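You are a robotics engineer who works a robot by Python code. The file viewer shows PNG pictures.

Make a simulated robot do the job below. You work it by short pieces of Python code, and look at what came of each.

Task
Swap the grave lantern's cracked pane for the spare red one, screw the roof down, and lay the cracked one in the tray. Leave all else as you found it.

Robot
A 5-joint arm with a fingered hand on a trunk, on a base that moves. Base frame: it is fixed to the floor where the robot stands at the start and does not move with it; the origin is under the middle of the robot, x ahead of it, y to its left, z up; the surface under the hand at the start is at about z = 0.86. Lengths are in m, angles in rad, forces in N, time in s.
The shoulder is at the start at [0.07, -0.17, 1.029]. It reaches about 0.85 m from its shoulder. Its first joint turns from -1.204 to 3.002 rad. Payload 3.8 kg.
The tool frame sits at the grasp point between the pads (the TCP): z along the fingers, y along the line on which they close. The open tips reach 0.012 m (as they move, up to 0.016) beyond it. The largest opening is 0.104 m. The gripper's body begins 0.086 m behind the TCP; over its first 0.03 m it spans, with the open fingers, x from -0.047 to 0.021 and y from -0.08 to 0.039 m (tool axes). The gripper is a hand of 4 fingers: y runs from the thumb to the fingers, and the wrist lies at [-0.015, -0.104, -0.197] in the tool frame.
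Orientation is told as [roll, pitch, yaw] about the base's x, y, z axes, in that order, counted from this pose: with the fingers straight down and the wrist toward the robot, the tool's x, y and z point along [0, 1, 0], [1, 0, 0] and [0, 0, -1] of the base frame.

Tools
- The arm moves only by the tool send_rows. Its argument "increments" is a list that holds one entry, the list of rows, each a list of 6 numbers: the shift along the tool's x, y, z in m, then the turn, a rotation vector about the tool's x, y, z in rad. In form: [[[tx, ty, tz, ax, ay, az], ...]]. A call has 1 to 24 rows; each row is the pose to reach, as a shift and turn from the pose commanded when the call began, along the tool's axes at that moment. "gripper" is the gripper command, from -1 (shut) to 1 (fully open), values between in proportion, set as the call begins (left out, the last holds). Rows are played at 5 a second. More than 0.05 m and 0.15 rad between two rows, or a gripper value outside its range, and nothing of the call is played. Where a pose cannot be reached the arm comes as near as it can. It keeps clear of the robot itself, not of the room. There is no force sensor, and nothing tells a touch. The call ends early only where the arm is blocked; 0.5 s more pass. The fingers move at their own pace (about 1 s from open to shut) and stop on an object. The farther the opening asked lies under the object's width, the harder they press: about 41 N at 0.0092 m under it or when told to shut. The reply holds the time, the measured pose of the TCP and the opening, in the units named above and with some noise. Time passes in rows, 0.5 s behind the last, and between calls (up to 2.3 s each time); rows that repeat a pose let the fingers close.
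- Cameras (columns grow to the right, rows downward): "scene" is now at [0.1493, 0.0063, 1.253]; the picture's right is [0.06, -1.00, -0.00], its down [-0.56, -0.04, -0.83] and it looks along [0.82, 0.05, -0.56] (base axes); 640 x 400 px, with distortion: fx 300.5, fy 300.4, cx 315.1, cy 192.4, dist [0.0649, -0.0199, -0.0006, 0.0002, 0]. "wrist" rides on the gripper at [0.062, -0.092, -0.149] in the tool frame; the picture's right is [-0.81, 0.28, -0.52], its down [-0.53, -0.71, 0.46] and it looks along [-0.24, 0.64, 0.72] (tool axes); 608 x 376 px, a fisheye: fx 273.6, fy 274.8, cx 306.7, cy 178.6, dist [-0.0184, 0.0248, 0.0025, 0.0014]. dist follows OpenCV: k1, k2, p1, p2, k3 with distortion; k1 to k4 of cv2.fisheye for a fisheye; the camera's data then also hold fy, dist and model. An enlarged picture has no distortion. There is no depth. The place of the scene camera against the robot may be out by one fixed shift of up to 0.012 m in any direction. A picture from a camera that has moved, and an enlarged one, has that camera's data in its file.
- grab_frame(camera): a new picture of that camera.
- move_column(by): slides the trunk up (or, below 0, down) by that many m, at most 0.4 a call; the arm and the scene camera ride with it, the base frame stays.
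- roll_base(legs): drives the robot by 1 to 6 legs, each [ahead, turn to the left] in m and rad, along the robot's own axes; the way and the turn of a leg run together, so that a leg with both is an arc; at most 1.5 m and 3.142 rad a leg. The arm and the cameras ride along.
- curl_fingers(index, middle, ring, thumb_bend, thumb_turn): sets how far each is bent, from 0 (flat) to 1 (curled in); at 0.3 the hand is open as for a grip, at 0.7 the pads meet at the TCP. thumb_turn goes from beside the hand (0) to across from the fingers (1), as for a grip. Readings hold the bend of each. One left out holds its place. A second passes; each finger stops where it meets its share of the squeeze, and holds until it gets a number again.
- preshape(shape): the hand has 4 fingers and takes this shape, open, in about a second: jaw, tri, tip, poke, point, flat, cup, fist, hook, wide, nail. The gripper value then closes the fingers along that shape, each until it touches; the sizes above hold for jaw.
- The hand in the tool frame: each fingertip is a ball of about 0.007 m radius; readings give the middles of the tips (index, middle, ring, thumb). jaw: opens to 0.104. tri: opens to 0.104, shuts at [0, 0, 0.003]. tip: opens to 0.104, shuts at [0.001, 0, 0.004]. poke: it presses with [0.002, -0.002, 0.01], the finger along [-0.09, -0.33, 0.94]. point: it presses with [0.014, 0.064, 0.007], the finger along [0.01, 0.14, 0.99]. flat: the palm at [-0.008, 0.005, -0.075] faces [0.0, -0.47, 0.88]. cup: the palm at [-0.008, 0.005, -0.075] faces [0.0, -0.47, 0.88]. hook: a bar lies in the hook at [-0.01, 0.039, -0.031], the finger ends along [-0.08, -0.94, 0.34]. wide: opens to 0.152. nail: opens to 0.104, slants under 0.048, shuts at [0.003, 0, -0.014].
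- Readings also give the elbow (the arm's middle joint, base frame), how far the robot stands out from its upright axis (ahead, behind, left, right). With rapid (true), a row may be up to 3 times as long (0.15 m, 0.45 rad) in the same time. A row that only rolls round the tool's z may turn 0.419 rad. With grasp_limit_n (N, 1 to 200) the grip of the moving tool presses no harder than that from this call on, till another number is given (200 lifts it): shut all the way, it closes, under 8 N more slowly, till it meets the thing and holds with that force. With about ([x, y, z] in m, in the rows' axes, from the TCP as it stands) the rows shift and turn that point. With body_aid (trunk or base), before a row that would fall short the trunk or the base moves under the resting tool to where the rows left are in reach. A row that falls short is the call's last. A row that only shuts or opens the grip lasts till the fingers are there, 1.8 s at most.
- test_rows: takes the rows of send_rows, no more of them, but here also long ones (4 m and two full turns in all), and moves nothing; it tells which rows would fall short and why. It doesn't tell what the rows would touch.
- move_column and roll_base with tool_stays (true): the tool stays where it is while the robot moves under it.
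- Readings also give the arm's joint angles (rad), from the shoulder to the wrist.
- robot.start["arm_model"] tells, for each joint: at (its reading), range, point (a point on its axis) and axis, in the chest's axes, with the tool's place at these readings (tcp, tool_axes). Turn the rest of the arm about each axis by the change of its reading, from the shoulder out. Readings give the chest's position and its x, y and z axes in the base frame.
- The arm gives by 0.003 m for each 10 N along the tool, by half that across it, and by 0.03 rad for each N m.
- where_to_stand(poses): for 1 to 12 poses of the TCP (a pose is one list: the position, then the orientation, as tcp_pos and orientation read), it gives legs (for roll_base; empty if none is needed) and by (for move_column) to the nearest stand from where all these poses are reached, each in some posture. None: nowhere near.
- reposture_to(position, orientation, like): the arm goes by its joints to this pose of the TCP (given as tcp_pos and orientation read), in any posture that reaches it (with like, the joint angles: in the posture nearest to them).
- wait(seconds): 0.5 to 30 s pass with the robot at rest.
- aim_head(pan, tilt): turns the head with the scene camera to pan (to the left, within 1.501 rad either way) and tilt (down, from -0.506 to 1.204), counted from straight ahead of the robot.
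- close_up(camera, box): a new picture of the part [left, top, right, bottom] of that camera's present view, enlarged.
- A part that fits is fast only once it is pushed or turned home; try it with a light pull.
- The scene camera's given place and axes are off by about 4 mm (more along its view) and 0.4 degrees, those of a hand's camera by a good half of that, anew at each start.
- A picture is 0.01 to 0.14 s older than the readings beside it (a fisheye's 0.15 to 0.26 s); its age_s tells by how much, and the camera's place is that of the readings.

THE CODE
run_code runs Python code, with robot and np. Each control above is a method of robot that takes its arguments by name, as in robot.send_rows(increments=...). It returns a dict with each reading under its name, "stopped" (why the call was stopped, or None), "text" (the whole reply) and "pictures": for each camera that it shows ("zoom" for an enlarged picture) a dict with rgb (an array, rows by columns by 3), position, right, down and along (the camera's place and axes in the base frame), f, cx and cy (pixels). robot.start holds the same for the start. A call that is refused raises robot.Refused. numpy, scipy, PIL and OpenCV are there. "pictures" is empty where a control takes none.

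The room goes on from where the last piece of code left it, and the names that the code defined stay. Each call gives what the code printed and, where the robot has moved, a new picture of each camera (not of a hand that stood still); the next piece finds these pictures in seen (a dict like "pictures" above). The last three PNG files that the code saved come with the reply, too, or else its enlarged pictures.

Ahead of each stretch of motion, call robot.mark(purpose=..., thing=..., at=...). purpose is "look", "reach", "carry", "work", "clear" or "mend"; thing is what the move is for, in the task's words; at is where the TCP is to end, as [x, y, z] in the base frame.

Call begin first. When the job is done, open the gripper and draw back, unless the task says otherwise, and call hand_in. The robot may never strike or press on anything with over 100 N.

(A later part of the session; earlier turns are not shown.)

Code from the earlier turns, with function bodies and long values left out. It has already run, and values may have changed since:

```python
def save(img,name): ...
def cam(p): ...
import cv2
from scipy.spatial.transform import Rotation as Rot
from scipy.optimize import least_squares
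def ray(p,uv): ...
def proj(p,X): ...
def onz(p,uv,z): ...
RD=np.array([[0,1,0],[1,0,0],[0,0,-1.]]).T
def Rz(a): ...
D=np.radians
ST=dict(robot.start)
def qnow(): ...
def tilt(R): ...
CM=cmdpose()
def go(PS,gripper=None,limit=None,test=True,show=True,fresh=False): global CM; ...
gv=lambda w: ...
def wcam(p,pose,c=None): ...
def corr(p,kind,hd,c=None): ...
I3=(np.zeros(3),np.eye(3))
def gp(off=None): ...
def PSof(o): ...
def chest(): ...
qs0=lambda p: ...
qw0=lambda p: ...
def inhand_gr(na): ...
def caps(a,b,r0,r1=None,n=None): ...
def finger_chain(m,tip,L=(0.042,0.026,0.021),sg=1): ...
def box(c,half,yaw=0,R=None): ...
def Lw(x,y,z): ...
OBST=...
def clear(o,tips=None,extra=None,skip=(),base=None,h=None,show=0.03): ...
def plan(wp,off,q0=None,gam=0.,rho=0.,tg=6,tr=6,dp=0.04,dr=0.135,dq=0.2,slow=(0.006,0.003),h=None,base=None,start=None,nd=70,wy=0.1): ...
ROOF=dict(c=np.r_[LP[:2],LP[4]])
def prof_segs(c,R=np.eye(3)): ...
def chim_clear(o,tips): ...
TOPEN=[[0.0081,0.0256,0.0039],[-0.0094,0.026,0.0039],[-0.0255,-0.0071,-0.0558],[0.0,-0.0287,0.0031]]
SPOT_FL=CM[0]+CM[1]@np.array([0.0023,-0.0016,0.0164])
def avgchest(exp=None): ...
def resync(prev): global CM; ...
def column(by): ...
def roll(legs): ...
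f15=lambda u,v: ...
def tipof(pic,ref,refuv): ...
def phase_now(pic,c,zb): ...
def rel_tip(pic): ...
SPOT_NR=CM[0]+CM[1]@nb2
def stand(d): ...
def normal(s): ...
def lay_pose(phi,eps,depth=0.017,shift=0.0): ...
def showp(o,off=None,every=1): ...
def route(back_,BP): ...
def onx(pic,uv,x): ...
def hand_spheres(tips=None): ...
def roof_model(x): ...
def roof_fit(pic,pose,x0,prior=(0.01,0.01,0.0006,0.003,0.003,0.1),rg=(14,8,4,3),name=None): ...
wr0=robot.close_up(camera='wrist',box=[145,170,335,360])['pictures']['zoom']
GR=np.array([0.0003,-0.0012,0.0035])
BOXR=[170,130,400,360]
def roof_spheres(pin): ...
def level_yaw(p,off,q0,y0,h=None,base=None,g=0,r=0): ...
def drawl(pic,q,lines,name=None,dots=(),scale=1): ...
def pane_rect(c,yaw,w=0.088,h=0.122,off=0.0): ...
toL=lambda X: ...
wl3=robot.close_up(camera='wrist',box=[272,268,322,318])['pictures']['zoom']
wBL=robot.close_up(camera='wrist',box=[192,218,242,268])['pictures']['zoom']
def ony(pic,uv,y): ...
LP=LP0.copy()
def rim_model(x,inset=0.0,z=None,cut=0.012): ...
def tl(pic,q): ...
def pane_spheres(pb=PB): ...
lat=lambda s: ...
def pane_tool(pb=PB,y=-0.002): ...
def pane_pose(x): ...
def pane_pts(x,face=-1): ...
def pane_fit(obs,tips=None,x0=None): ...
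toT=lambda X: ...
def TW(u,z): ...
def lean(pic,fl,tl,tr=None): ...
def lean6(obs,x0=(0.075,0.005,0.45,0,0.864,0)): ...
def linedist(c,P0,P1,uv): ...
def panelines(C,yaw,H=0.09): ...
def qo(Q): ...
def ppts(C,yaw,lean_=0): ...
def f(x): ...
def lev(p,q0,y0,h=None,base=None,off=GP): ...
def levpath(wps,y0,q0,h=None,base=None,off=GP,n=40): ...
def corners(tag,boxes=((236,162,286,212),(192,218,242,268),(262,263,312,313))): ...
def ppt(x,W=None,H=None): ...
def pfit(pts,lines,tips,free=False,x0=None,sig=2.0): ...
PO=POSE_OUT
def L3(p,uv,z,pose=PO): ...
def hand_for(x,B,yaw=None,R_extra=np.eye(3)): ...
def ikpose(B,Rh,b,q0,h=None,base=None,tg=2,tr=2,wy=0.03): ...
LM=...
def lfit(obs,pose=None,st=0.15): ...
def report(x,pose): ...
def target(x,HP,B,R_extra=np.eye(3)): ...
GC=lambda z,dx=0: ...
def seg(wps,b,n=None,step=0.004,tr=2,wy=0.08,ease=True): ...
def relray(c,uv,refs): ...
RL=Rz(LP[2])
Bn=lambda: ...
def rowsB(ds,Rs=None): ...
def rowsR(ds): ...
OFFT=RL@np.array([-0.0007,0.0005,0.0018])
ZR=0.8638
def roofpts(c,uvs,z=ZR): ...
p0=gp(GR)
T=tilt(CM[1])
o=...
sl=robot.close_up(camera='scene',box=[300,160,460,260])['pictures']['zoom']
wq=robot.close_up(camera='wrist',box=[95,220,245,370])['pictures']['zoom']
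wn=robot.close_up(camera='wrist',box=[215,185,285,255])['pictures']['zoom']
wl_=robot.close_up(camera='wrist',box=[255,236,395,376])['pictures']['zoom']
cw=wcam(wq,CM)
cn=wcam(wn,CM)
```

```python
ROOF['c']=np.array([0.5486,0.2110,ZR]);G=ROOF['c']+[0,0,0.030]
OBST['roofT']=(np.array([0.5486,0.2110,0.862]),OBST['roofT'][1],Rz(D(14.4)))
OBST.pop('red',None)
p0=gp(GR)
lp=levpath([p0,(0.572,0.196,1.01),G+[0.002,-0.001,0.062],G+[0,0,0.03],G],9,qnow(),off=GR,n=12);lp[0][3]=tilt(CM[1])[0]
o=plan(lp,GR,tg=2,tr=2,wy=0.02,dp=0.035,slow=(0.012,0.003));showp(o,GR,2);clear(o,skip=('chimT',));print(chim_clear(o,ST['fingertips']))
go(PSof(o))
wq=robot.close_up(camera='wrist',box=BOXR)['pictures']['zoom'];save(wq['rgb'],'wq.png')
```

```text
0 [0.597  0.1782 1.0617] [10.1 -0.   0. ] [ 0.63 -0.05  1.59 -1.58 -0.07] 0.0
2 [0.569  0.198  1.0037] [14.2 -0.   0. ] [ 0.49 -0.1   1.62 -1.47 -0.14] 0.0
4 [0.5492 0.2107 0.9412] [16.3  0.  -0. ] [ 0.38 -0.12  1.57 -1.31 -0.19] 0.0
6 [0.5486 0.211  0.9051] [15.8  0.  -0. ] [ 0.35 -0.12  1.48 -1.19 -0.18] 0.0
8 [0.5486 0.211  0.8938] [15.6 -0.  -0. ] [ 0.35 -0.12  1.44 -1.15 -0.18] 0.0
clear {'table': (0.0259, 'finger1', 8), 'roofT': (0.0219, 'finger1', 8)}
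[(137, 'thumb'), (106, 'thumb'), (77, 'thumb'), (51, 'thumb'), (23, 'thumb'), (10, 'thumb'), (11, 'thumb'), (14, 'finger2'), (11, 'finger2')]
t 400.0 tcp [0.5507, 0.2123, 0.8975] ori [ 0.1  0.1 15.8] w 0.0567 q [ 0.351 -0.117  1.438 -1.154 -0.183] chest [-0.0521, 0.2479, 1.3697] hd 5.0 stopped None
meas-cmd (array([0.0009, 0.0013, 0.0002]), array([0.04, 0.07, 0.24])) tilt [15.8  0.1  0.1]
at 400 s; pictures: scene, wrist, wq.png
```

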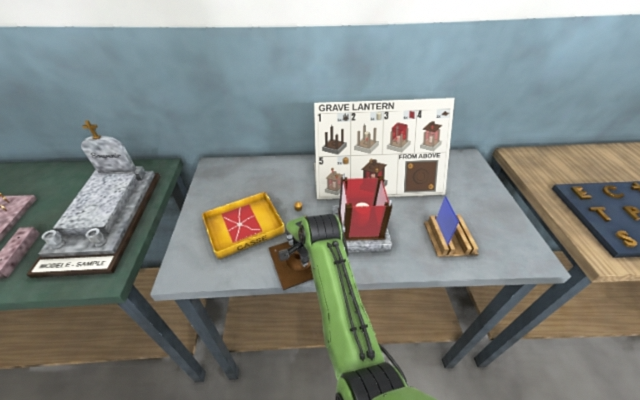

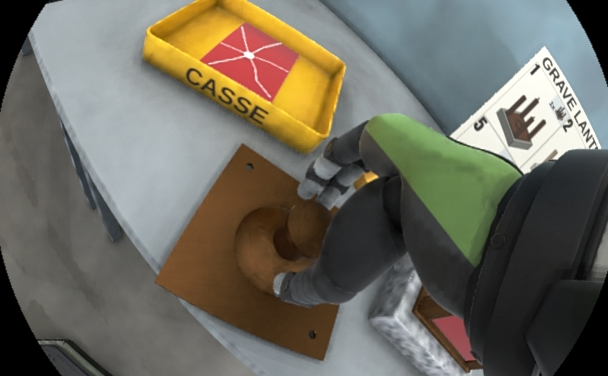

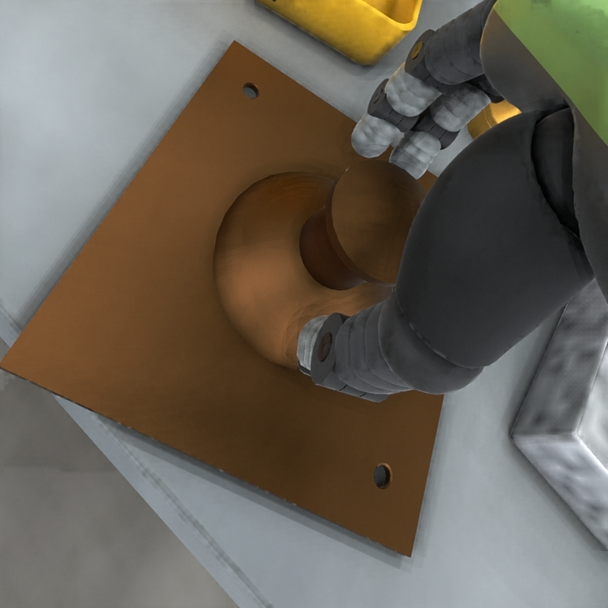

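```python
HOLE=0.0507;RH=0.0676
RP_={'FL':(RH,RH,0),'NL':(-RH,RH,0),'NR':(-RH,-RH,0),'FR':(RH,-RH,0),'hFL':(HOLE,HOLE,0),'hNR':(-HOLE,-HOLE,0),'tip':(0,0,0.060)}
def rpose(x): return np.array(x[:3]),Rot.from_rotvec(x[3:6]).as_matrix()@RD
def rfit(obs,x0=(0,0,0.0335,0,0,0),st=1.0,sz=0.002):
    def f(x):
        t,R=rpose(x);return np.r_[np.concatenate([(proj(wcam(p,I3),t+R@np.array(RP_[k]))[0]-uv)*(600/p['f'] if p['f']>600 else 1)/0.7 for p,k,uv in obs]),x[3:5]/D(st),(x[2]-0.0335)/sz]
    s=least_squares(f,x0,x_scale=[1e-3]*3+[1e-2]*3);sd=np.sqrt(np.diag(np.linalg.inv(s.jac.T@s.jac)))
    print('roof in hand',s.x[:3].round(4),np.degrees(s.x[3:]).round(2),'sd',sd[:3].round(4),np.degrees(sd[3:]).round(2),'res',s.fun.round(1));return s.x
xq=rfit([(wq,'FL',(235,40)),(wq,'NR',(412,556)),(wq,'NL',(-1,366)),(wq,'hFL',(251,90)),(wq,'hNR',(383,475))],st=0.2)
if np.hypot(xq[0]-GR[0],xq[1]-GR[1])<0.003:
    go([CM],gripper=-1,limit=25);print(ST['fingertips'])
    wq2=robot.close_up(camera='wrist',box=[160,130,400,370])['pictures']['zoom'];save(wq2['rgb'],'wq2.png')
```

```text
roof in hand [ 0.0018 -0.0024  0.0366] [-0.19  0.15  1.09] sd [0.0001 0.0001 0.0002] [0.16 0.18 0.08] res [-1.4 -0.1 -0.2  0.6 -0.1 -0.7  0.6  0.8  1.1 -0.4 -1.   0.7  1.6]
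t 401.9 tcp [0.5509, 0.2122, 0.8975] ori [ 0.1  0.1 15.8] w 0.0194 q [ 0.351 -0.115  1.438 -1.154 -0.183] chest [-0.0518, 0.248, 1.3697] hd 5.0 stopped None
meas-cmd (array([0.0011, 0.0012, 0.0002]), array([0.04, 0.07, 0.24])) tilt [15.8  0.1  0.1]
[[0.0092, 0.0143, 0.0037], [-0.0094, 0.0142, 0.003], [-0.0256, -0.0071, -0.0561], [0.0, -0.022, 0.0028]]
at 402 s; pictures: scene, wrist, wq2.png
```

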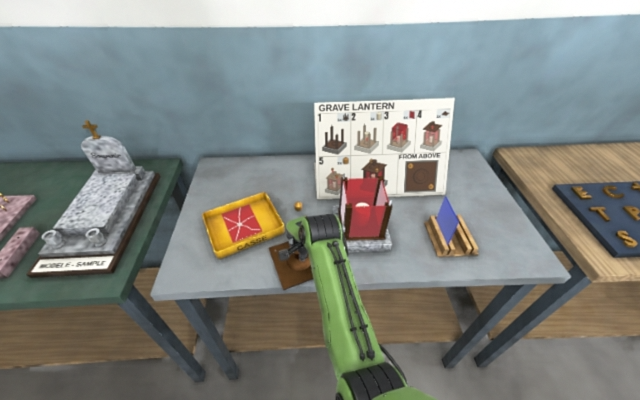

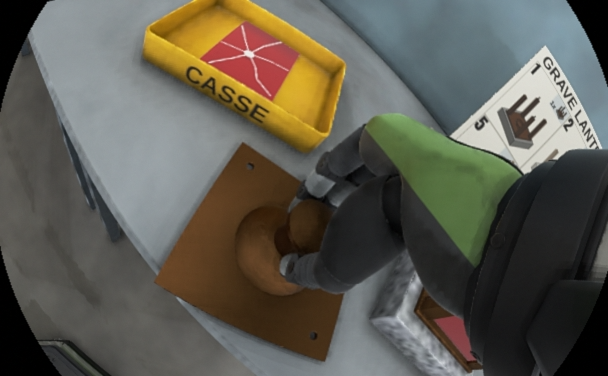

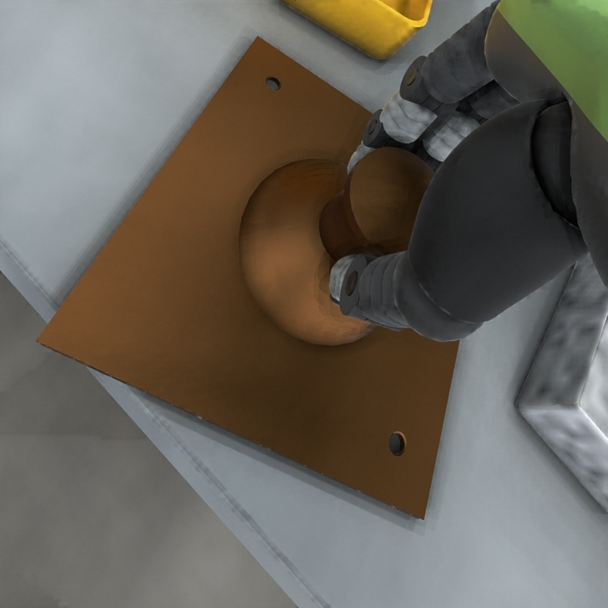

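```python
robot.mark(purpose='carry',thing='roof',at=[0.6223,0.0276,1.066])
xq=rfit([(wq2,'FL',(258,36)),(wq2,'NR',(424,519)),(wq2,'NL',(37,341)),(wq2,'hFL',(273,83)),(wq2,'hNR',(398,442))],st=0.2)
OB_T={k:OBST.pop(k) for k in('roofT','chimT')}
c,A,hd=chest();p0=gp(GR);E=c+Rz(D(12.05))@(np.array([0.6223,0.0276,1.100])-c)
lp=levpath([p0,p0+[0,0,0.03],p0+[0.025,0,0.11],(0.615,0.195,1.08),E],15.6,qnow(),off=GR,n=14);lp[0][3]=tilt(CM[1])[0]
o=plan(lp,GR,tg=2,tr=2,wy=0.02,dp=0.035,slow=(0.004,0.006));showp(o,GR,2);clear(o,extra=roof_spheres((rpose(xq)[0],rpose(xq)[1])))
go(PSof(o))
BOXR2=[160,130,400,370]
wq2=robot.close_up(camera='wrist',box=BOXR2)['pictures']['zoom'];save(wq2['rgb'],'wq2.png');print(ST['fingertips'])
```

```text
roof in hand [ 0.002  -0.003   0.0346] [-0.14  0.1   1.05] sd [0.0001 0.0001 0.0003] [0.16 0.18 0.08] res [-1.3  0.1  0.6 -0.1  0.  -0.6  0.7  0.3 -0.1  0.5 -0.7  0.5  0.5]
0 [0.5486 0.211  0.8999] [15.7  0.  -0. ] [ 0.35 -0.12  1.46 -1.17 -0.18] 0.0
2 [0.5505 0.211  0.942 ] [16.3 -0.   0. ] [ 0.38 -0.12  1.56 -1.31 -0.19] 0.0
4 [0.5731 0.211  1.0027] [16.3  0.  -0. ] [ 0.51 -0.12  1.58 -1.45 -0.17] 0.0
6 [0.5998 0.2022 1.0608] [14.2  0.  -0. ] [ 0.65 -0.1   1.55 -1.56 -0.13] 0.0
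8 [0.6369 0.183  1.094 ] [ 9.8  0.  -0. ] [ 0.79 -0.05  1.41 -1.56 -0.06] 0.0
10 [0.6534 0.1729 1.1   ] [ 7.8 -0.   0. ] [ 0.84 -0.03  1.33 -1.53 -0.03] 0.0
clear {'table': (0.0046, 'held', 0), 'trayN': (0.0193, 'held', 0), 'trayR': (0.0266, 'held', 1), 'trayB': (0.0196, 'held', 0)}
t 405.3 tcp [0.6544, 0.172, 1.1032] ori [0.2 0.3 7.7] w 0.0158 q [ 0.838 -0.031  1.339 -1.534 -0.031] chest [-0.0491, 0.2474, 1.3697] hd 5.0 stopped None
meas-cmd (array([-0.0002, -0.0008, -0.0003]), array([ 0.13,  0.31, -0.16])) tilt [7.7 0.3 0.2]
[[0.0093, 0.0147, 0.0049], [-0.008, 0.0148, 0.0042], [-0.0252, -0.004, -0.0663], [0.0007, -0.0198, 0.0035]]
at 405 s; pictures: scene, wrist, wq2.png
```

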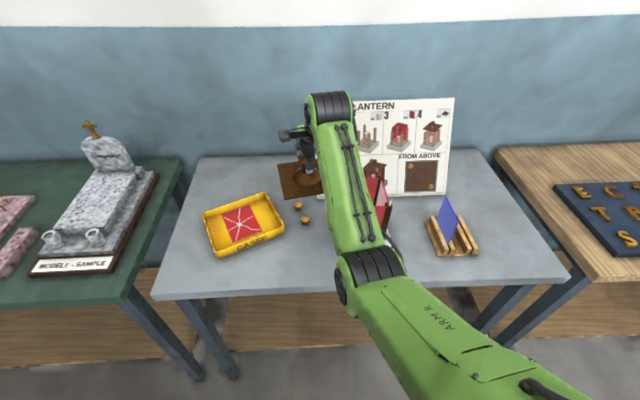

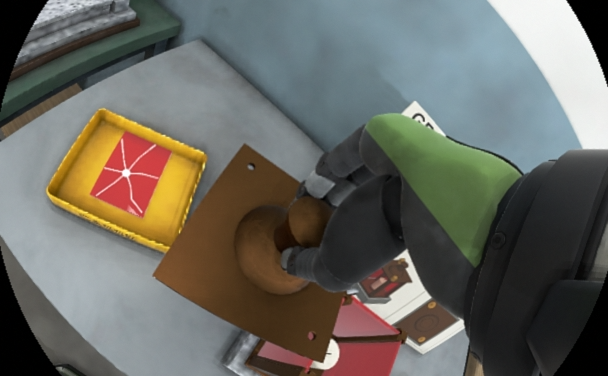

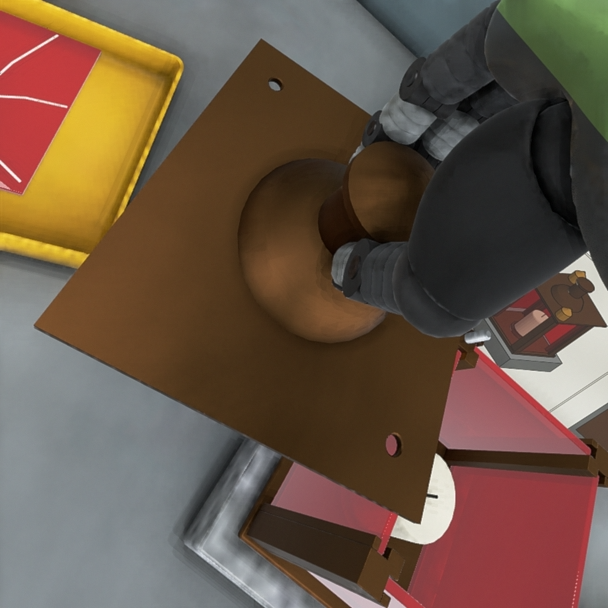

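```python
xq=rfit([(wq2,'FL',(261,39)),(wq2,'NR',(420,522)),(wq2,'NL',(34,325)),(wq2,'hFL',(276,84)),(wq2,'hNR',(394,443))],st=4,sz=0.003)
def roof_hand(xq,C,yaw=None):
    t,R=rpose(xq);Rh=Rz(LP[2] if yaw is None else yaw)@R.T;return C,Rh,t
C_,Rh,t_=roof_hand(xq,np.array([0.6223,0.0276,1.04]));print(tilt(Rh))
c,A,hd=chest()
for hdg in(-4,-6,-7,-8,-10,-12):
    a=ikpose(C_,Rh,t_,[0.75,0,1.35,-1.45,0],base=(c[0],c[1],D(hdg)));print(hdg,a['er'].round(2),a['q'].round(2))
```

```text
roof in hand [ 0.0028 -0.0022  0.0351] [ 0.41 -2.21  3.18] sd [0.0002 0.0002 0.0003] [1.2  1.73 0.19] res [-0.2 -0.4  0.1  0.6  0.4 -0.  -0.3  0.1 -0.2 -0.4  0.1 -0.6  0.5]
[-2.3267 -0.4715  2.1948]
-4 [ 0.09 -3.76  2.52] [ 0.77  0.03  1.36 -1.48 -0.01]
-6 [ 0.1  -2.96  1.99] [ 0.79 -0.01  1.33 -1.46 -0.03]
-7 [ 0.1  -2.58  1.74] [ 0.8  -0.03  1.31 -1.45 -0.04]
-8 [ 0.09 -2.21  1.49] [ 0.8  -0.04  1.29 -1.45 -0.05]
-10 [ 0.07 -1.51  1.02] [ 0.82 -0.08  1.25 -1.43 -0.07]
-12 [ 0.04 -0.84  0.57] [ 0.84 -0.12  1.21 -1.41 -0.09]
at 405 s; pictures: none, as the robot has not moved
```

```python
def circ(r,z,a0=0,a1=360,n=40): 
    a=D(np.linspace(a0,a1,n));return np.c_[r*np.cos(a),r*np.sin(a),np.full(n,z)]
def rdraw(p,x,name,extra=()):
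    t,R=rpose(x);L=[np.array([RP_[k] for k in('FL','NL','NR','FR','FL')]),circ(0.019,0.0525),circ(0.035,0),circ(0.0035,0)+RP_['hFL'],circ(0.0035,0)+RP_['hNR']]
    save(drawl(p,wcam(p,I3),[t+l@R.T for l in L]+list(extra)),name)
BC=[255,180,355,280]
wc=robot.close_up(camera='wrist',box=BC)['pictures']['zoom'];save(wc['rgb'],'wc0.png');rdraw(wc,xq,'wc.png')
x_t=rfit([(wq,'FL',(235,40)),(wq,'NR',(412,556)),(wq,'NL',(-1,366)),(wq,'hFL',(251,90)),(wq,'hNR',(383,475))],st=0.2);rdraw(wq,x_t,'wq_o.png')
```

```text
roof in hand [ 0.0018 -0.0024  0.0366] [-0.19  0.15  1.09] sd [0.0001 0.0001 0.0002] [0.16 0.18 0.08] res [-1.4 -0.1 -0.2  0.6 -0.1 -0.7  0.6  0.8  1.1 -0.4 -1.   0.7  1.6]
at 405 s; pictures: wc0.png, wc.png, wq_o.png
```

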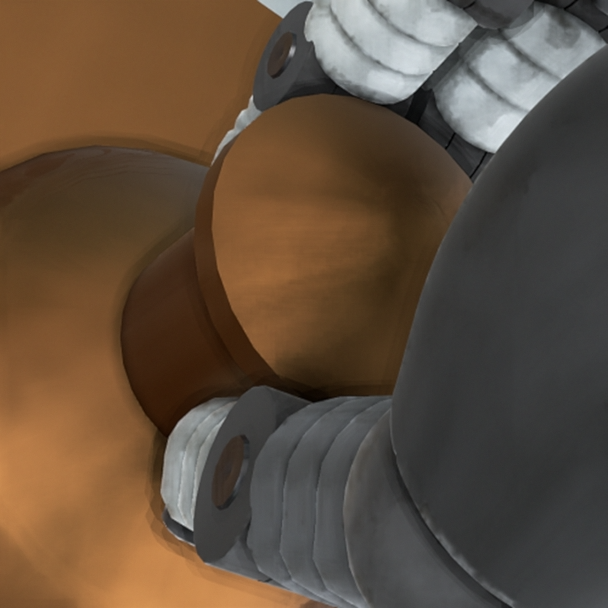

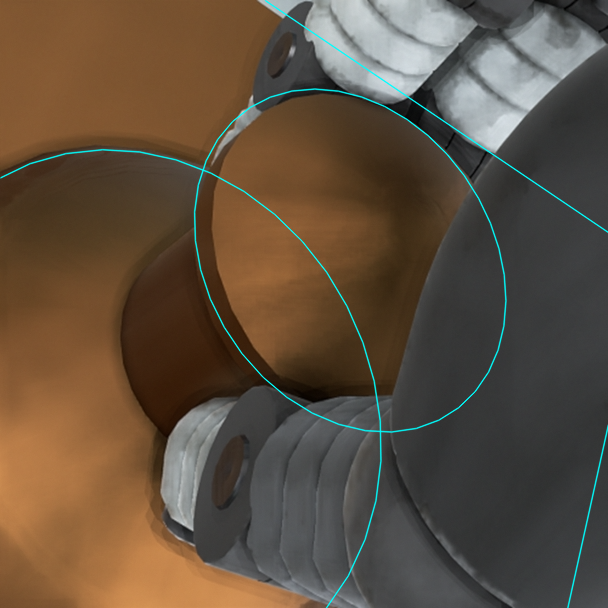

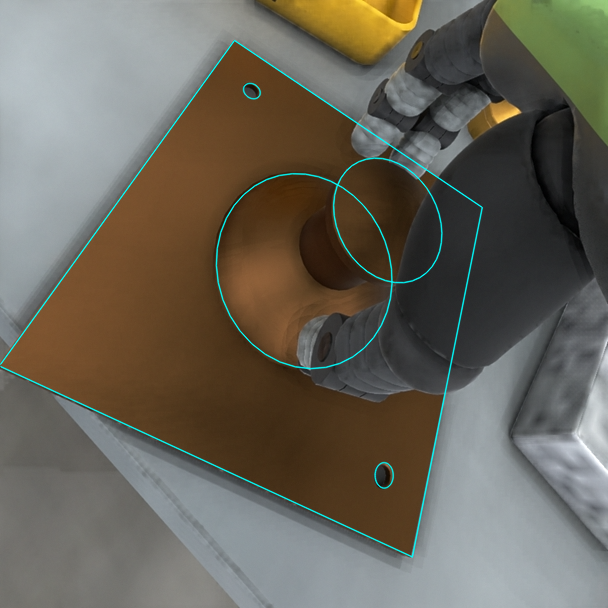

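```python
def curvedist(c,X,uv):
    U=proj(c,X);a,b=U[:-1],U[1:];d=b-a;t=np.clip(((uv-a)*d).sum(1)/(d*d).sum(1),0,1);e=uv-(a+t[:,None]*d);i=(e*e).sum(1).argmin()
    return (e[i]@np.array([-d[i,1],d[i,0]]))/np.linalg.norm(d[i])
def rfit2(obs,cap,x0=(0,0,0.0335,0,0,0),lines=()):
    CC=circ(0.019,0.0525,n=90)
    def f(x):
        t,R=rpose(x)
        return np.r_[np.concatenate([(proj(wcam(p,I3),t+R@np.array(RP_[k]))[0]-uv)*(600/p['f'] if p['f']>600 else 1)/0.7 for p,k,uv in obs]),[curvedist(wcam(p,I3),t+CC@R.T,np.array(uv,float))*600/p['f']/1.2 for p,uv in cap],x[3:5]/D(4),(x[2]-0.035)/0.003]
    s=least_squares(f,x0,x_scale=[1e-3]*3+[1e-2]*3);sd=np.sqrt(np.diag(np.linalg.inv(s.jac.T@s.jac)))
    print('roof in hand',s.x[:3].round(4),np.degrees(s.x[3:]).round(2),'sd',sd[:3].round(4),np.degrees(sd[3:]).round(2),'res',s.fun.round(1));return s.x
capp=[(wc,u) for u in[(212,215),(217,175),(240,128),(325,94),(400,117),(465,178),(222,285),(250,342),(275,375)]]
xq=rfit2([(wq2,'FL',(261,39)),(wq2,'NR',(420,522)),(wq2,'NL',(34,325)),(wq2,'hFL',(276,84)),(wq2,'hNR',(394,443))],capp,xq)
C_,Rh,t_=roof_hand(xq,np.array([0.6223,0.0276,1.04]));print(tilt(Rh))
for hdg in(-7,-8,-9,-10,-11,-12):
    a=ikpose(C_,Rh,t_,[0.75,0,1.35,-1.45,0],base=(c[0],c[1],D(hdg)));print(hdg,a['er'].round(2),a['q'].round(2))
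```

```text
roof in hand [ 0.0026 -0.0024  0.0353] [ 1.32 -0.73  3.02] sd [0.0001 0.0001 0.0002] [0.19 0.17 0.08] res [-0.5 -0.5 -0.6  0.6  1.1  0.3 -0.5  0.5 -0.6  0.2 -0.5 -0.1  0.5 -0.6 -1.  -1.4 -0.3 -0.3  0.1  0.3 -0.2  0.1]
[-2.4866 -1.337   0.6927]
-7 [ 0.08 -1.48  1.  ] [ 0.78 -0.03  1.33 -1.45 -0.05]
-8 [ 0.06 -1.12  0.75] [ 0.79 -0.05  1.31 -1.44 -0.06]
-9 [ 0.04 -0.76  0.51] [ 0.8  -0.06  1.29 -1.43 -0.07]
-10 [ 0.03 -0.41  0.28] [ 0.81 -0.08  1.27 -1.42 -0.08]
-11 [ 0.01 -0.08  0.05] [ 0.82 -0.1   1.25 -1.41 -0.09]
-12 [-0.02  0.25 -0.17] [ 0.83 -0.12  1.23 -1.4  -0.1 ]
at 405 s; pictures: none, as the robot has not moved
```

```python
roll([[0,D(-10.0)-chest()[2]]])
STF=Lw(0.0507,0.0507,1.042);STN=Lw(-0.0507,-0.0507,1.042)
C_,Rh,t_=roof_hand(xq,np.array([0.6223,0.0276,1.042+0.004+0.006])-OFFT)
a=ikpose(C_,Rh,t_,qnow(),wy=0.08);print(a['er'],a['q'])
pb=t_;B0=Bn();print(B0)
o=seg([(B0+(C_-B0)*[0.7,0.7,0.45],a['R']),(C_,a['R'])],t_,step=0.009);showp(o,t_);clear(o,extra=roof_spheres(rpose(xq)))
go(PSof(o))
wq2=robot.close_up(camera='wrist',box=BOXR2)['pictures']['zoom'];save(wq2['rgb'],'wq2.png');print(ST['fingertips'])
hF=robot.close_up(camera='wrist',box=[222,140,278,196])['pictures']['zoom'];save(hF['rgb'],'hF.png')
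hN=robot.close_up(camera='wrist',box=[280,308,336,364])['pictures']['zoom'];save(hN['rgb'],'hN.png')
```

```text
t 406.8 tcp [0.6108, -0.0043, 1.1037] ori [ 0.2  0.3 -7.2] w 0.0156 q [ 0.836 -0.031  1.34  -1.534 -0.031] chest [-0.0488, 0.2476, 1.3697] hd 5.0 stopped None
chest from tool [-0.0512  0.2486  1.3684] -9.94 read [-0.0488  0.2476  1.3697] -9.87
[ 0.0421 -0.7001  0.0664] [ 0.8241 -0.0801  1.283  -1.4422 -0.0876]
[ 0.6088 -0.0026  1.0678]
0 [0.6122 0.0046 1.0664] [-5.  -0.5 -0.6] [ 0.83 -0.04  1.33 -1.52 -0.07] 0.0
1 [0.6154 0.0111 1.0638] [-3.4 -1.  -1. ] [ 0.83 -0.06  1.33 -1.5  -0.09] 0.0
2 [0.6182 0.0171 1.0605] [-2.7 -1.2 -0.9] [ 0.83 -0.07  1.32 -1.48 -0.1 ] 0.0
3 [0.6207 0.0224 1.0562] [-2.6 -1.3 -0.4] [ 0.83 -0.07  1.3  -1.46 -0.09] 0.0
4 [0.6227 0.0265 1.051 ] [-2.6 -1.3 -0.1] [ 0.82 -0.08  1.29 -1.44 -0.09] 0.0
5 [0.6229 0.027  1.0502] [-2.6 -1.3 -0. ] [ 0.82 -0.08  1.28 -1.44 -0.09] 0.0
clear {'body': (0.0213, 'held', 5), 'studFL': (0.0113, 'held', 3), 'studNR': (0.0127, 'held', 5)}
t 408.2 tcp [0.6245, 0.0243, 1.085] ori [ 0.2 -1.1 -2.5] w 0.0156 q [ 0.826 -0.08   1.283 -1.443 -0.087] chest [-0.0491, 0.2471, 1.3697] hd -9.87 stopped None
meas-cmd (array([ 0.0001, -0.    , -0.0006]), array([0.19, 0.2 , 0.09])) tilt [-2.5 -1.1  0.2]
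[[0.0093, 0.0147, 0.0049], [-0.008, 0.0148, 0.0042], [-0.0252, -0.004, -0.0663], [0.0007, -0.0198, 0.0035]]
at 408 s; pictures: scene, wrist, wq2.png, hF.png, hN.png
```

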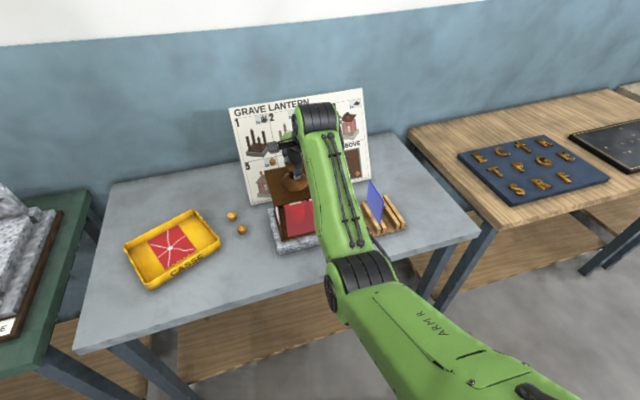

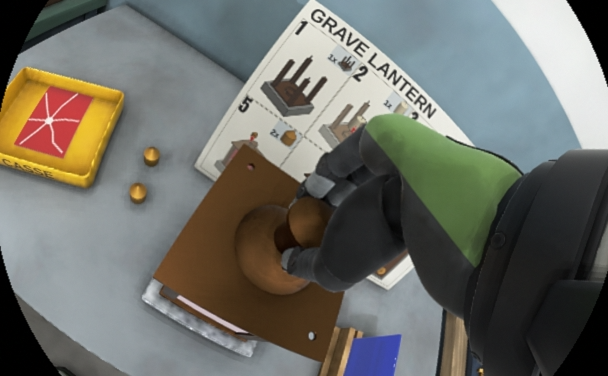

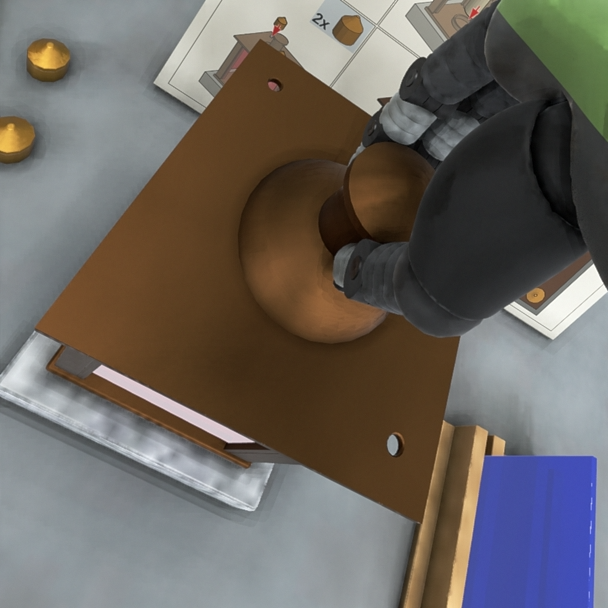

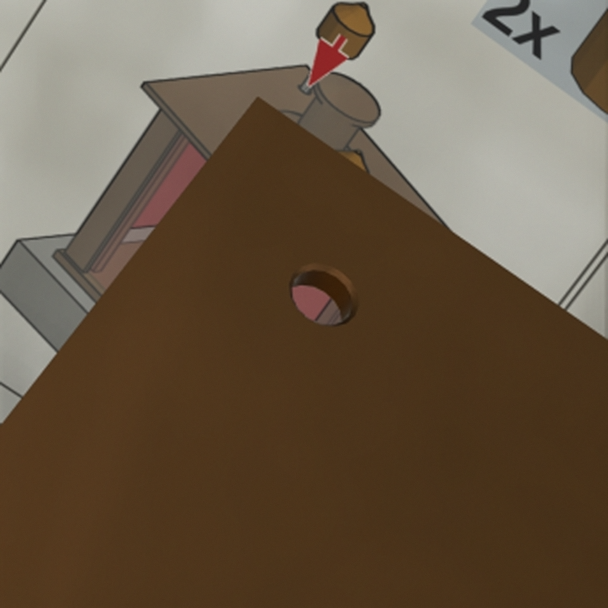

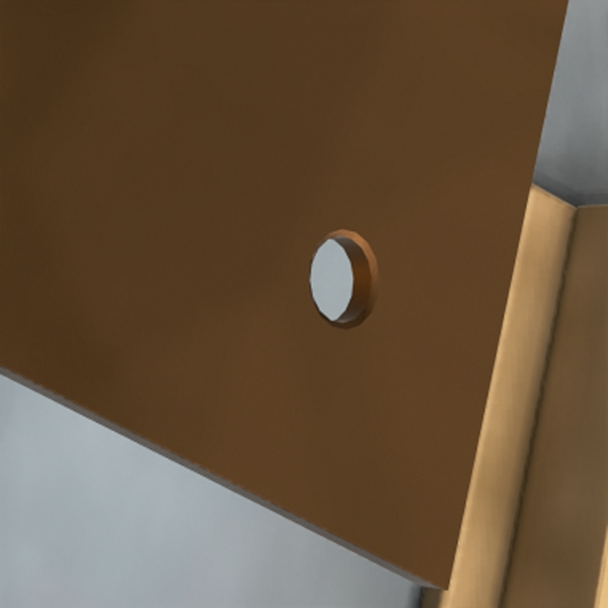

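```python
pics={k:v for k,v in globals().items() if isinstance(v,dict) and 'rgb' in v}
for k,v in pics.items():
    if v['rgb'].shape[1]==608 and np.linalg.norm(np.array(v['position'])[:2]-[0.51,0.1])<0.09: print(k,v['rgb'].shape,np.round(v['position'],3),round(v['f']))
b1=robot.close_up(camera='wrist',box=[135,270,195,330])['pictures']['zoom'];save(b1['rgb'],'b1.png')
b2=robot.close_up(camera='wrist',box=[215,310,275,370])['pictures']['zoom'];save(b2['rgb'],'b2.png')
sr1=robot.close_up(camera='scene',box=[245,155,341,215])['pictures']['zoom'];save(sr1['rgb'],'sr1.png')
```

```text
w_board (608, 608, 3) [0.504 0.065 1.411] 649
w_lant (608, 608, 3) [0.504 0.065 1.411] 735
w_rack (608, 608, 3) [0.504 0.065 1.411] 1111
W0 (376, 608, 3) [0.504 0.065 1.411] 274
w_hand (608, 608, 3) [0.504 0.065 1.411] 429
w_fing (608, 608, 3) [0.504 0.065 1.411] 1282
w_base (608, 608, 3) [0.504 0.065 1.411] 361
z1 (608, 608, 3) [0.479 0.103 1.273] 2268
wa (608, 608, 3) [0.488 0.101 1.227] 552
EREF (608, 608, 3) [0.569 0.135 1.181] 1955
W10 (376, 608, 3) [0.568 0.136 1.189] 274
EN (608, 608, 3) [0.479 0.057 1.19 ] 1955
wb_ (608, 608, 3) [0.535 0.097 1.293] 1380
wr0 (608, 608, 3) [0.535 0.097 1.293] 644
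wg (608, 608, 3) [0.488 0.101 1.227] 2268
wk (608, 608, 3) [0.488 0.101 1.227] 957
ws (608, 608, 3) [0.479 0.103 1.149] 822
wg2 (608, 608, 3) [0.488 0.103 1.157] 1160
wg3 (608, 608, 3) [0.488 0.103 1.157] 1160
wg4 (608, 608, 3) [0.488 0.103 1.157] 679
wl (608, 608, 3) [0.486 0.104 1.293] 1129
wl2 (608, 608, 3) [0.486 0.104 1.293] 2268
wl3 (608, 608, 3) [0.486 0.104 1.293] 2268
wTL (608, 608, 3) [0.486 0.104 1.293] 2268
wBL (608, 608, 3) [0.486 0.104 1.293] 2268
rTL (608, 608, 3) [0.479 0.103 1.149] 2268
rBL (608, 608, 3) [0.477 0.104 1.269] 2268
rBR (608, 608, 3) [0.477 0.104 1.269] 2268
wq2 (608, 608, 3) [0.533 0.09  1.232] 522
hF (608, 608, 3) [0.533 0.09  1.232] 2268
hN (608, 608, 3) [0.533 0.09  1.232] 2054
at 408 s; pictures: b1.png, b2.png, sr1.png
```

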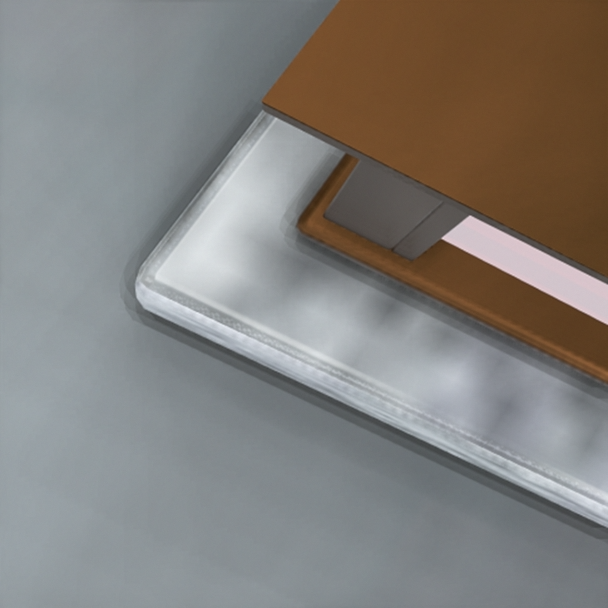

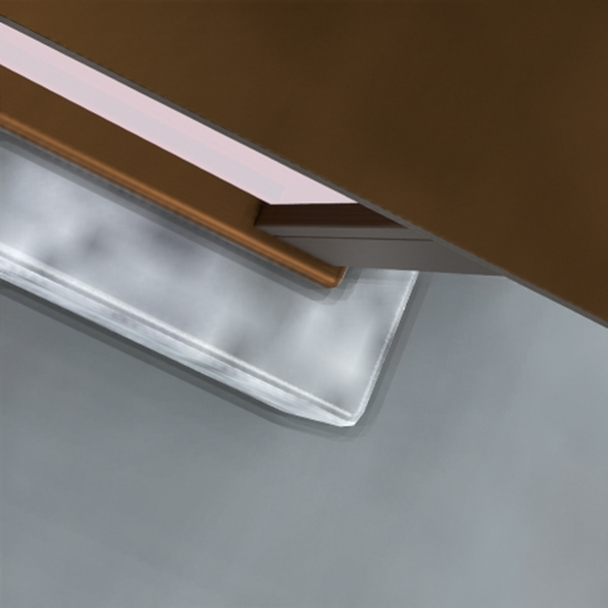

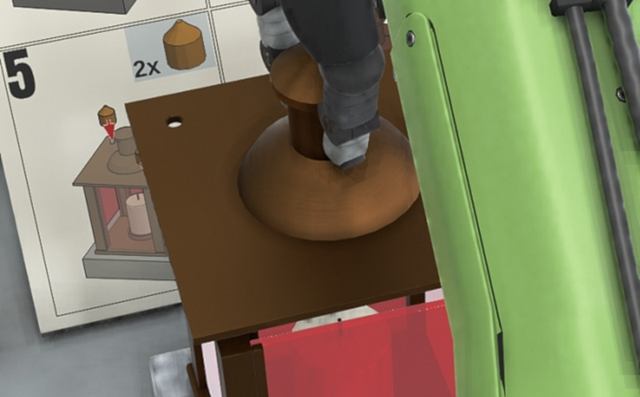

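```python
sr2=robot.close_up(camera='scene',box=[265,195,305,220])['pictures']['zoom'];save(sr2['rgb'],'sr2.png')
wc=robot.close_up(camera='wrist',box=BC)['pictures']['zoom'];save(wc['rgb'],'wc0.png')
o_,d_=ray(wcam(wBL,PO),(50,595));oL=np.array(toL(o_));dL=RL.T@d_;t=np.linalg.lstsq(dL[:2,None],LM['Llf'][:2]-oL[:2],rcond=None)[0][0];print('lip base',oL+dL*t)
save(wr0['rgb'],'wr0.png')
```

```text
lip base [-0.0565  0.0413  0.9041]
at 408 s; pictures: sr2.png, wc0.png, wr0.png
```

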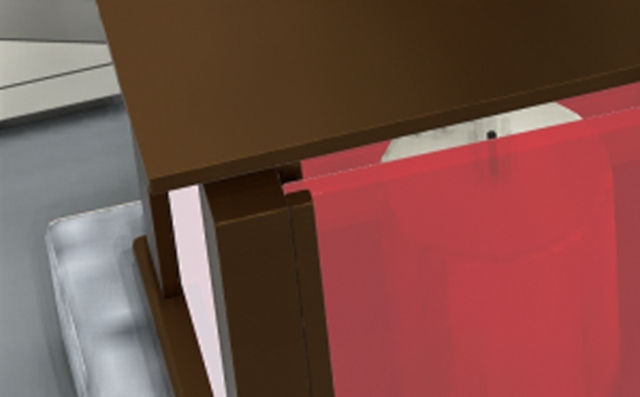

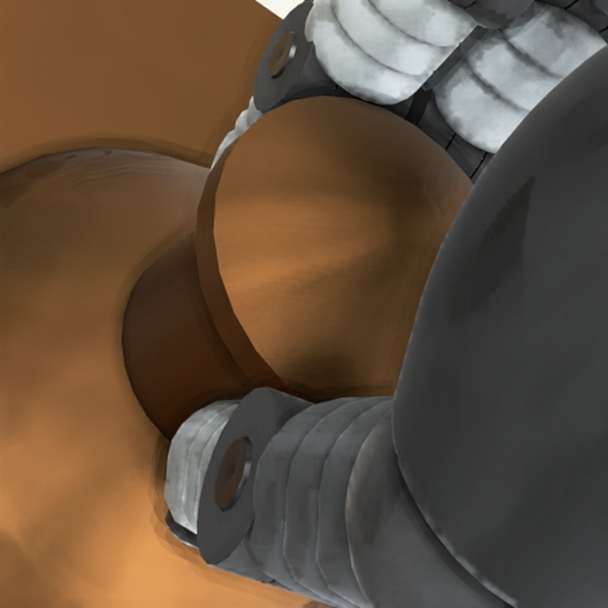

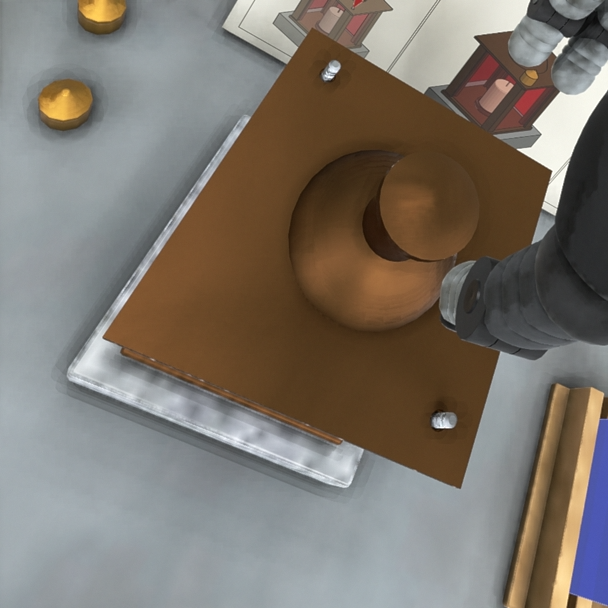

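```python
def jointfit(wr,cap,wlp,wll,sr_,sl_,x0):
    CC=circ(0.019,0.0525,n=90);hd=chest()[2]
    def unpack(x):
        ps=(CM[0]+RL@x[6:9],RL@Rot.from_rotvec(x[9:12]).as_matrix()@RL.T@CM[1]);return ps
    def f(x):
        t,R=rpose(x[:6]);ps=unpack(x);zb=x[15];r=[]
        for p,k,uv in wr: r+=list((proj(wcam(p,I3),t+R@np.array(RP_[k]))[0]-uv)/2.5*min(1,2268/p['f'])*(2268/p['f'] if p['f']>1000 else 3))
        for p,uv in cap: r.append(curvedist(wcam(p,I3),t+CC@R.T,np.array(uv,float))/3.5)
        for p,k,uv in wlp: r+=list((proj(wcam(p,ps),Lw(LM[k][0],LM[k][1],zb))[0]-uv)/2.0)
        for p,k,uv in wll: r.append(linedist(wcam(p,ps),Lw(LM[k][0],LM[k][1],0.9),Lw(*LM[k]),uv)/1.5)
        def sc(p): q=corr(cam(p),'s',hd);q['position']=np.array(q['position'])+x[12:15];return q
        for p,k,uv in sr_: r+=list((proj(sc(p),ps[0]+ps[1]@(t+R@np.array(RP_[k])))[0]-uv)/(p['f']/2200))
        for p,k,uv in sl_: r+=list((proj(sc(p),Lw(*LM[k]))[0]-uv)/(p['f']/2200))
        return np.r_[r,x[6:9]/0.003,x[9:11]/D(0.2),x[11]/D(0.4),x[12:15]/0.004,(zb-0.902)/0.002]
    s=least_squares(f,np.r_[x0,np.zeros(9),0.902],x_scale=[1e-3]*3+[1e-2]*3+[1e-3]*3+[1e-2]*3+[1e-3]*4);x=s.x;C=np.linalg.inv(s.jac.T@s.jac)
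    def holes(x):
        t,R=rpose(x[:6]);ps=unpack(x);return np.concatenate([toL(ps[0]+ps[1]@(t+R@np.array(RP_[k]))) for k in('hFL','hNR')])
    J=np.array([(holes(x+e*1e-6)-holes(x))/1e-6 for e in np.eye(len(x))]).T
    print('in hand',x[:3].round(4),np.degrees(x[3:6]).round(2),'hand',x[6:9].round(4),np.degrees(x[9:12]).round(2),'scene',x[12:15].round(4),'zb',x[15].round(4));print('res',s.fun.round(1))
    print('holes',holes(x).round(4),'sd',np.sqrt(np.diag(J@C@J.T)).round(4));return x,holes(x).reshape(2,3)
capp=[(wc,u) for u in[(214,215),(219,175),(242,129),(325,96),(400,118),(465,178),(224,285),(252,342),(277,375)]]
xj,HO=jointfit([(hF,'FL',(258,97)),(hF,'hFL',(324,295)),(hN,'NR',(447,590)),(hN,'hNR',(344,279)),(b1,'NL',(262,103))],capp,
 [(b1,'Lo',(324,217)),(b1,'Lj',(391,249)),(b1,'Llf',(413,260)),(b2,'Rlf',(255,225)),(b2,'Rj',(275,237)),(b2,'Ro',(338,265))],
 [(b1,'Lo',(359,159)),(b1,'Lj',(442,202)),(b1,'Llf',(469,215)),(b2,'Rlf',(403,225)),(b2,'Rj',(433,240)),(b2,'Ro',(505,276))],
 [(sr2,'NL',(148,178)),(sr1,'FL',(125,102)),(sr1,'hFL',(176,121))],[(sr2,'Lo',(217,222)),(sr2,'Lj',(290,206)),(sr2,'Llf',(313,203))],xq)
print('FL stud',LM['FLs'],'NR stud',np.round(L3(wl3,(308,245),1.042),4))
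```

```text
in hand [ 0.0025 -0.0029  0.0347] [ 1.43 -0.66  2.77] hand [-0.0002 -0.0002  0.001 ] [-0.24  0.3  -0.06] scene [0.0017 0.0011 0.0016] zb 0.902
res [-0.4  0.3 -0.3  0.7 -0.2  0.1 -0.8 -0.5 -0.6 -0.3 -0.1  0.3  0.7 -0.8 -1.3 -1.8 -0.1 -0.2  0.  -0.3 -0.3  0.1 -0.1 -1.2 -0.8  0.1  0.8  0.6 -0.1 -0.6  0.1
 -2.9 -0.7  1.6 -1.7  0.1  1.2  1.8  0.7  1.   0.2 -0.2 -1.3 -0.5  0.7 -0.6  0.2 -1.5 -0.7 -0.1 -0.1  0.3 -1.2  1.5 -0.2  0.4  0.3  0.4  0. ]
holes [ 0.0504  0.0498  1.0506 -0.0508 -0.0517  1.0529] sd [0.0003 0.0002 0.0007 0.0003 0.0002 0.0007]
FL stud [0.0518 0.0512 1.042 ] NR stud [-0.051  -0.0519  1.042 ]
at 408 s; pictures: none, as the robot has not moved
```

```python
robot.mark(purpose='work',thing='roof',at=[0.624,0.025,1.063])
pb=xj[:3]
o=rowsB([(0.0005,0.0006,-0.002),(0.0005,0.0006,-0.005),(0.0005,0.0006,-0.0075),(0.0005,0.0006,-0.0095),(0.0005,0.0006,-0.0102)]);showp(o,pb,4)
go(PSof(o))
hF=robot.close_up(camera='wrist',box=[222,140,278,196])['pictures']['zoom'];save(hF['rgb'],'hF.png')
hN=robot.close_up(camera='wrist',box=[280,308,336,364])['pictures']['zoom'];save(hN['rgb'],'hN.png')
```

```text
0 [0.623  0.0275 1.0488] [-2.5 -1.3  0. ] [ 0.82 -0.08  1.28 -1.44 -0.09] 0.0
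4 [0.623  0.0275 1.0406] [-2.5 -1.3  0. ] [ 0.81 -0.08  1.27 -1.42 -0.09] 0.0
t 409.6 tcp [0.6254, 0.0254, 1.0747] ori [ 0.2 -1.1 -2.5] w 0.0156 q [ 0.812 -0.082  1.271 -1.419 -0.087] chest [-0.0492, 0.2472, 1.3697] hd -9.87 stopped None
meas-cmd (array([ 0.0004,  0.0005, -0.0007]), array([0.15, 0.2 , 0.09])) tilt [-2.5 -1.1  0.2]
at 410 s; pictures: scene, wrist, hF.png, hN.png
```

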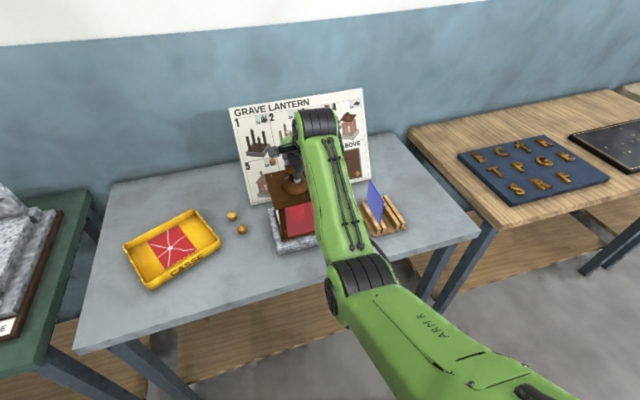

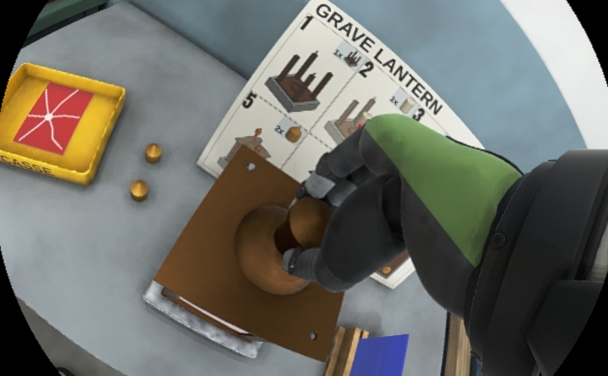

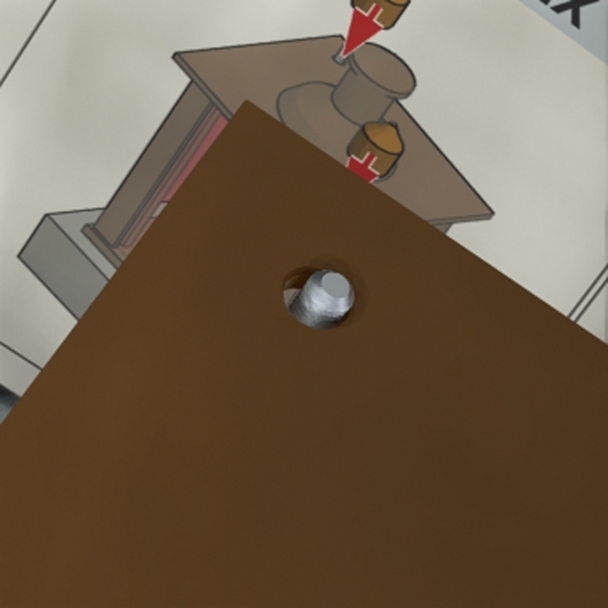

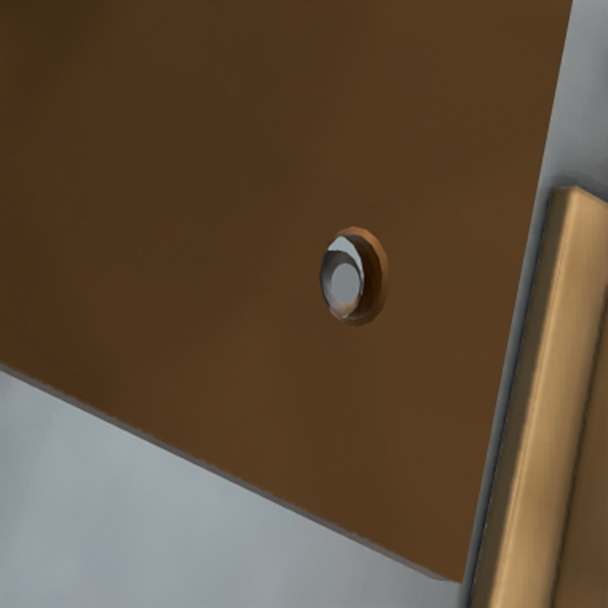

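```python
b1=robot.close_up(camera='wrist',box=[135,270,195,330])['pictures']['zoom']
save(np.hstack([cv2.resize(hN['rgb'][200:350,280:430],None,fx=4,fy=4,interpolation=cv2.INTER_CUBIC),cv2.resize(hF['rgb'][220:370,245:395],None,fx=4,fy=4,interpolation=cv2.INTER_CUBIC)]),'hh.png');save(b1['rgb'],'b1.png')
HPj=(CM[0]+RL@xj[6:9],RL@Rot.from_rotvec(xj[9:12]).as_matrix()@RL.T@CM[1])
cN=wcam(hN,HPj);cF=wcam(hF,HPj)
for z in(1.041,1.042,1.0435,1.045): print(z,'NR tip',np.round(toL(onz(cN,(345,283),z)),4),'hole top',np.round(toL(onz(cN,(354,276),z)),4),'FL tip',np.round(toL(onz(cF,(334,284),z)),4),'hole top',np.round(toL(onz(cF,(317,297),z)),4))
```

```text
1.041 NR tip [-0.0502 -0.0526  1.041 ] hole top [-0.0493 -0.0533  1.041 ] FL tip [0.0526 0.0503 1.041 ] hole top [0.05  0.051 1.041]
1.042 NR tip [-0.0504 -0.052   1.042 ] hole top [-0.0496 -0.0527  1.042 ] FL tip [0.0518 0.0503 1.042 ] hole top [0.0492 0.051  1.042 ]
1.0435 NR tip [-0.0508 -0.0511  1.0435] hole top [-0.0499 -0.0518  1.0435] FL tip [0.0506 0.0504 1.0435] hole top [0.048  0.051  1.0435]
1.045 NR tip [-0.0511 -0.0502  1.045 ] hole top [-0.0503 -0.0508  1.045 ] FL tip [0.0493 0.0504 1.045 ] hole top [0.0468 0.0511 1.045 ]
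at 410 s; pictures: hh.png, b1.png
```

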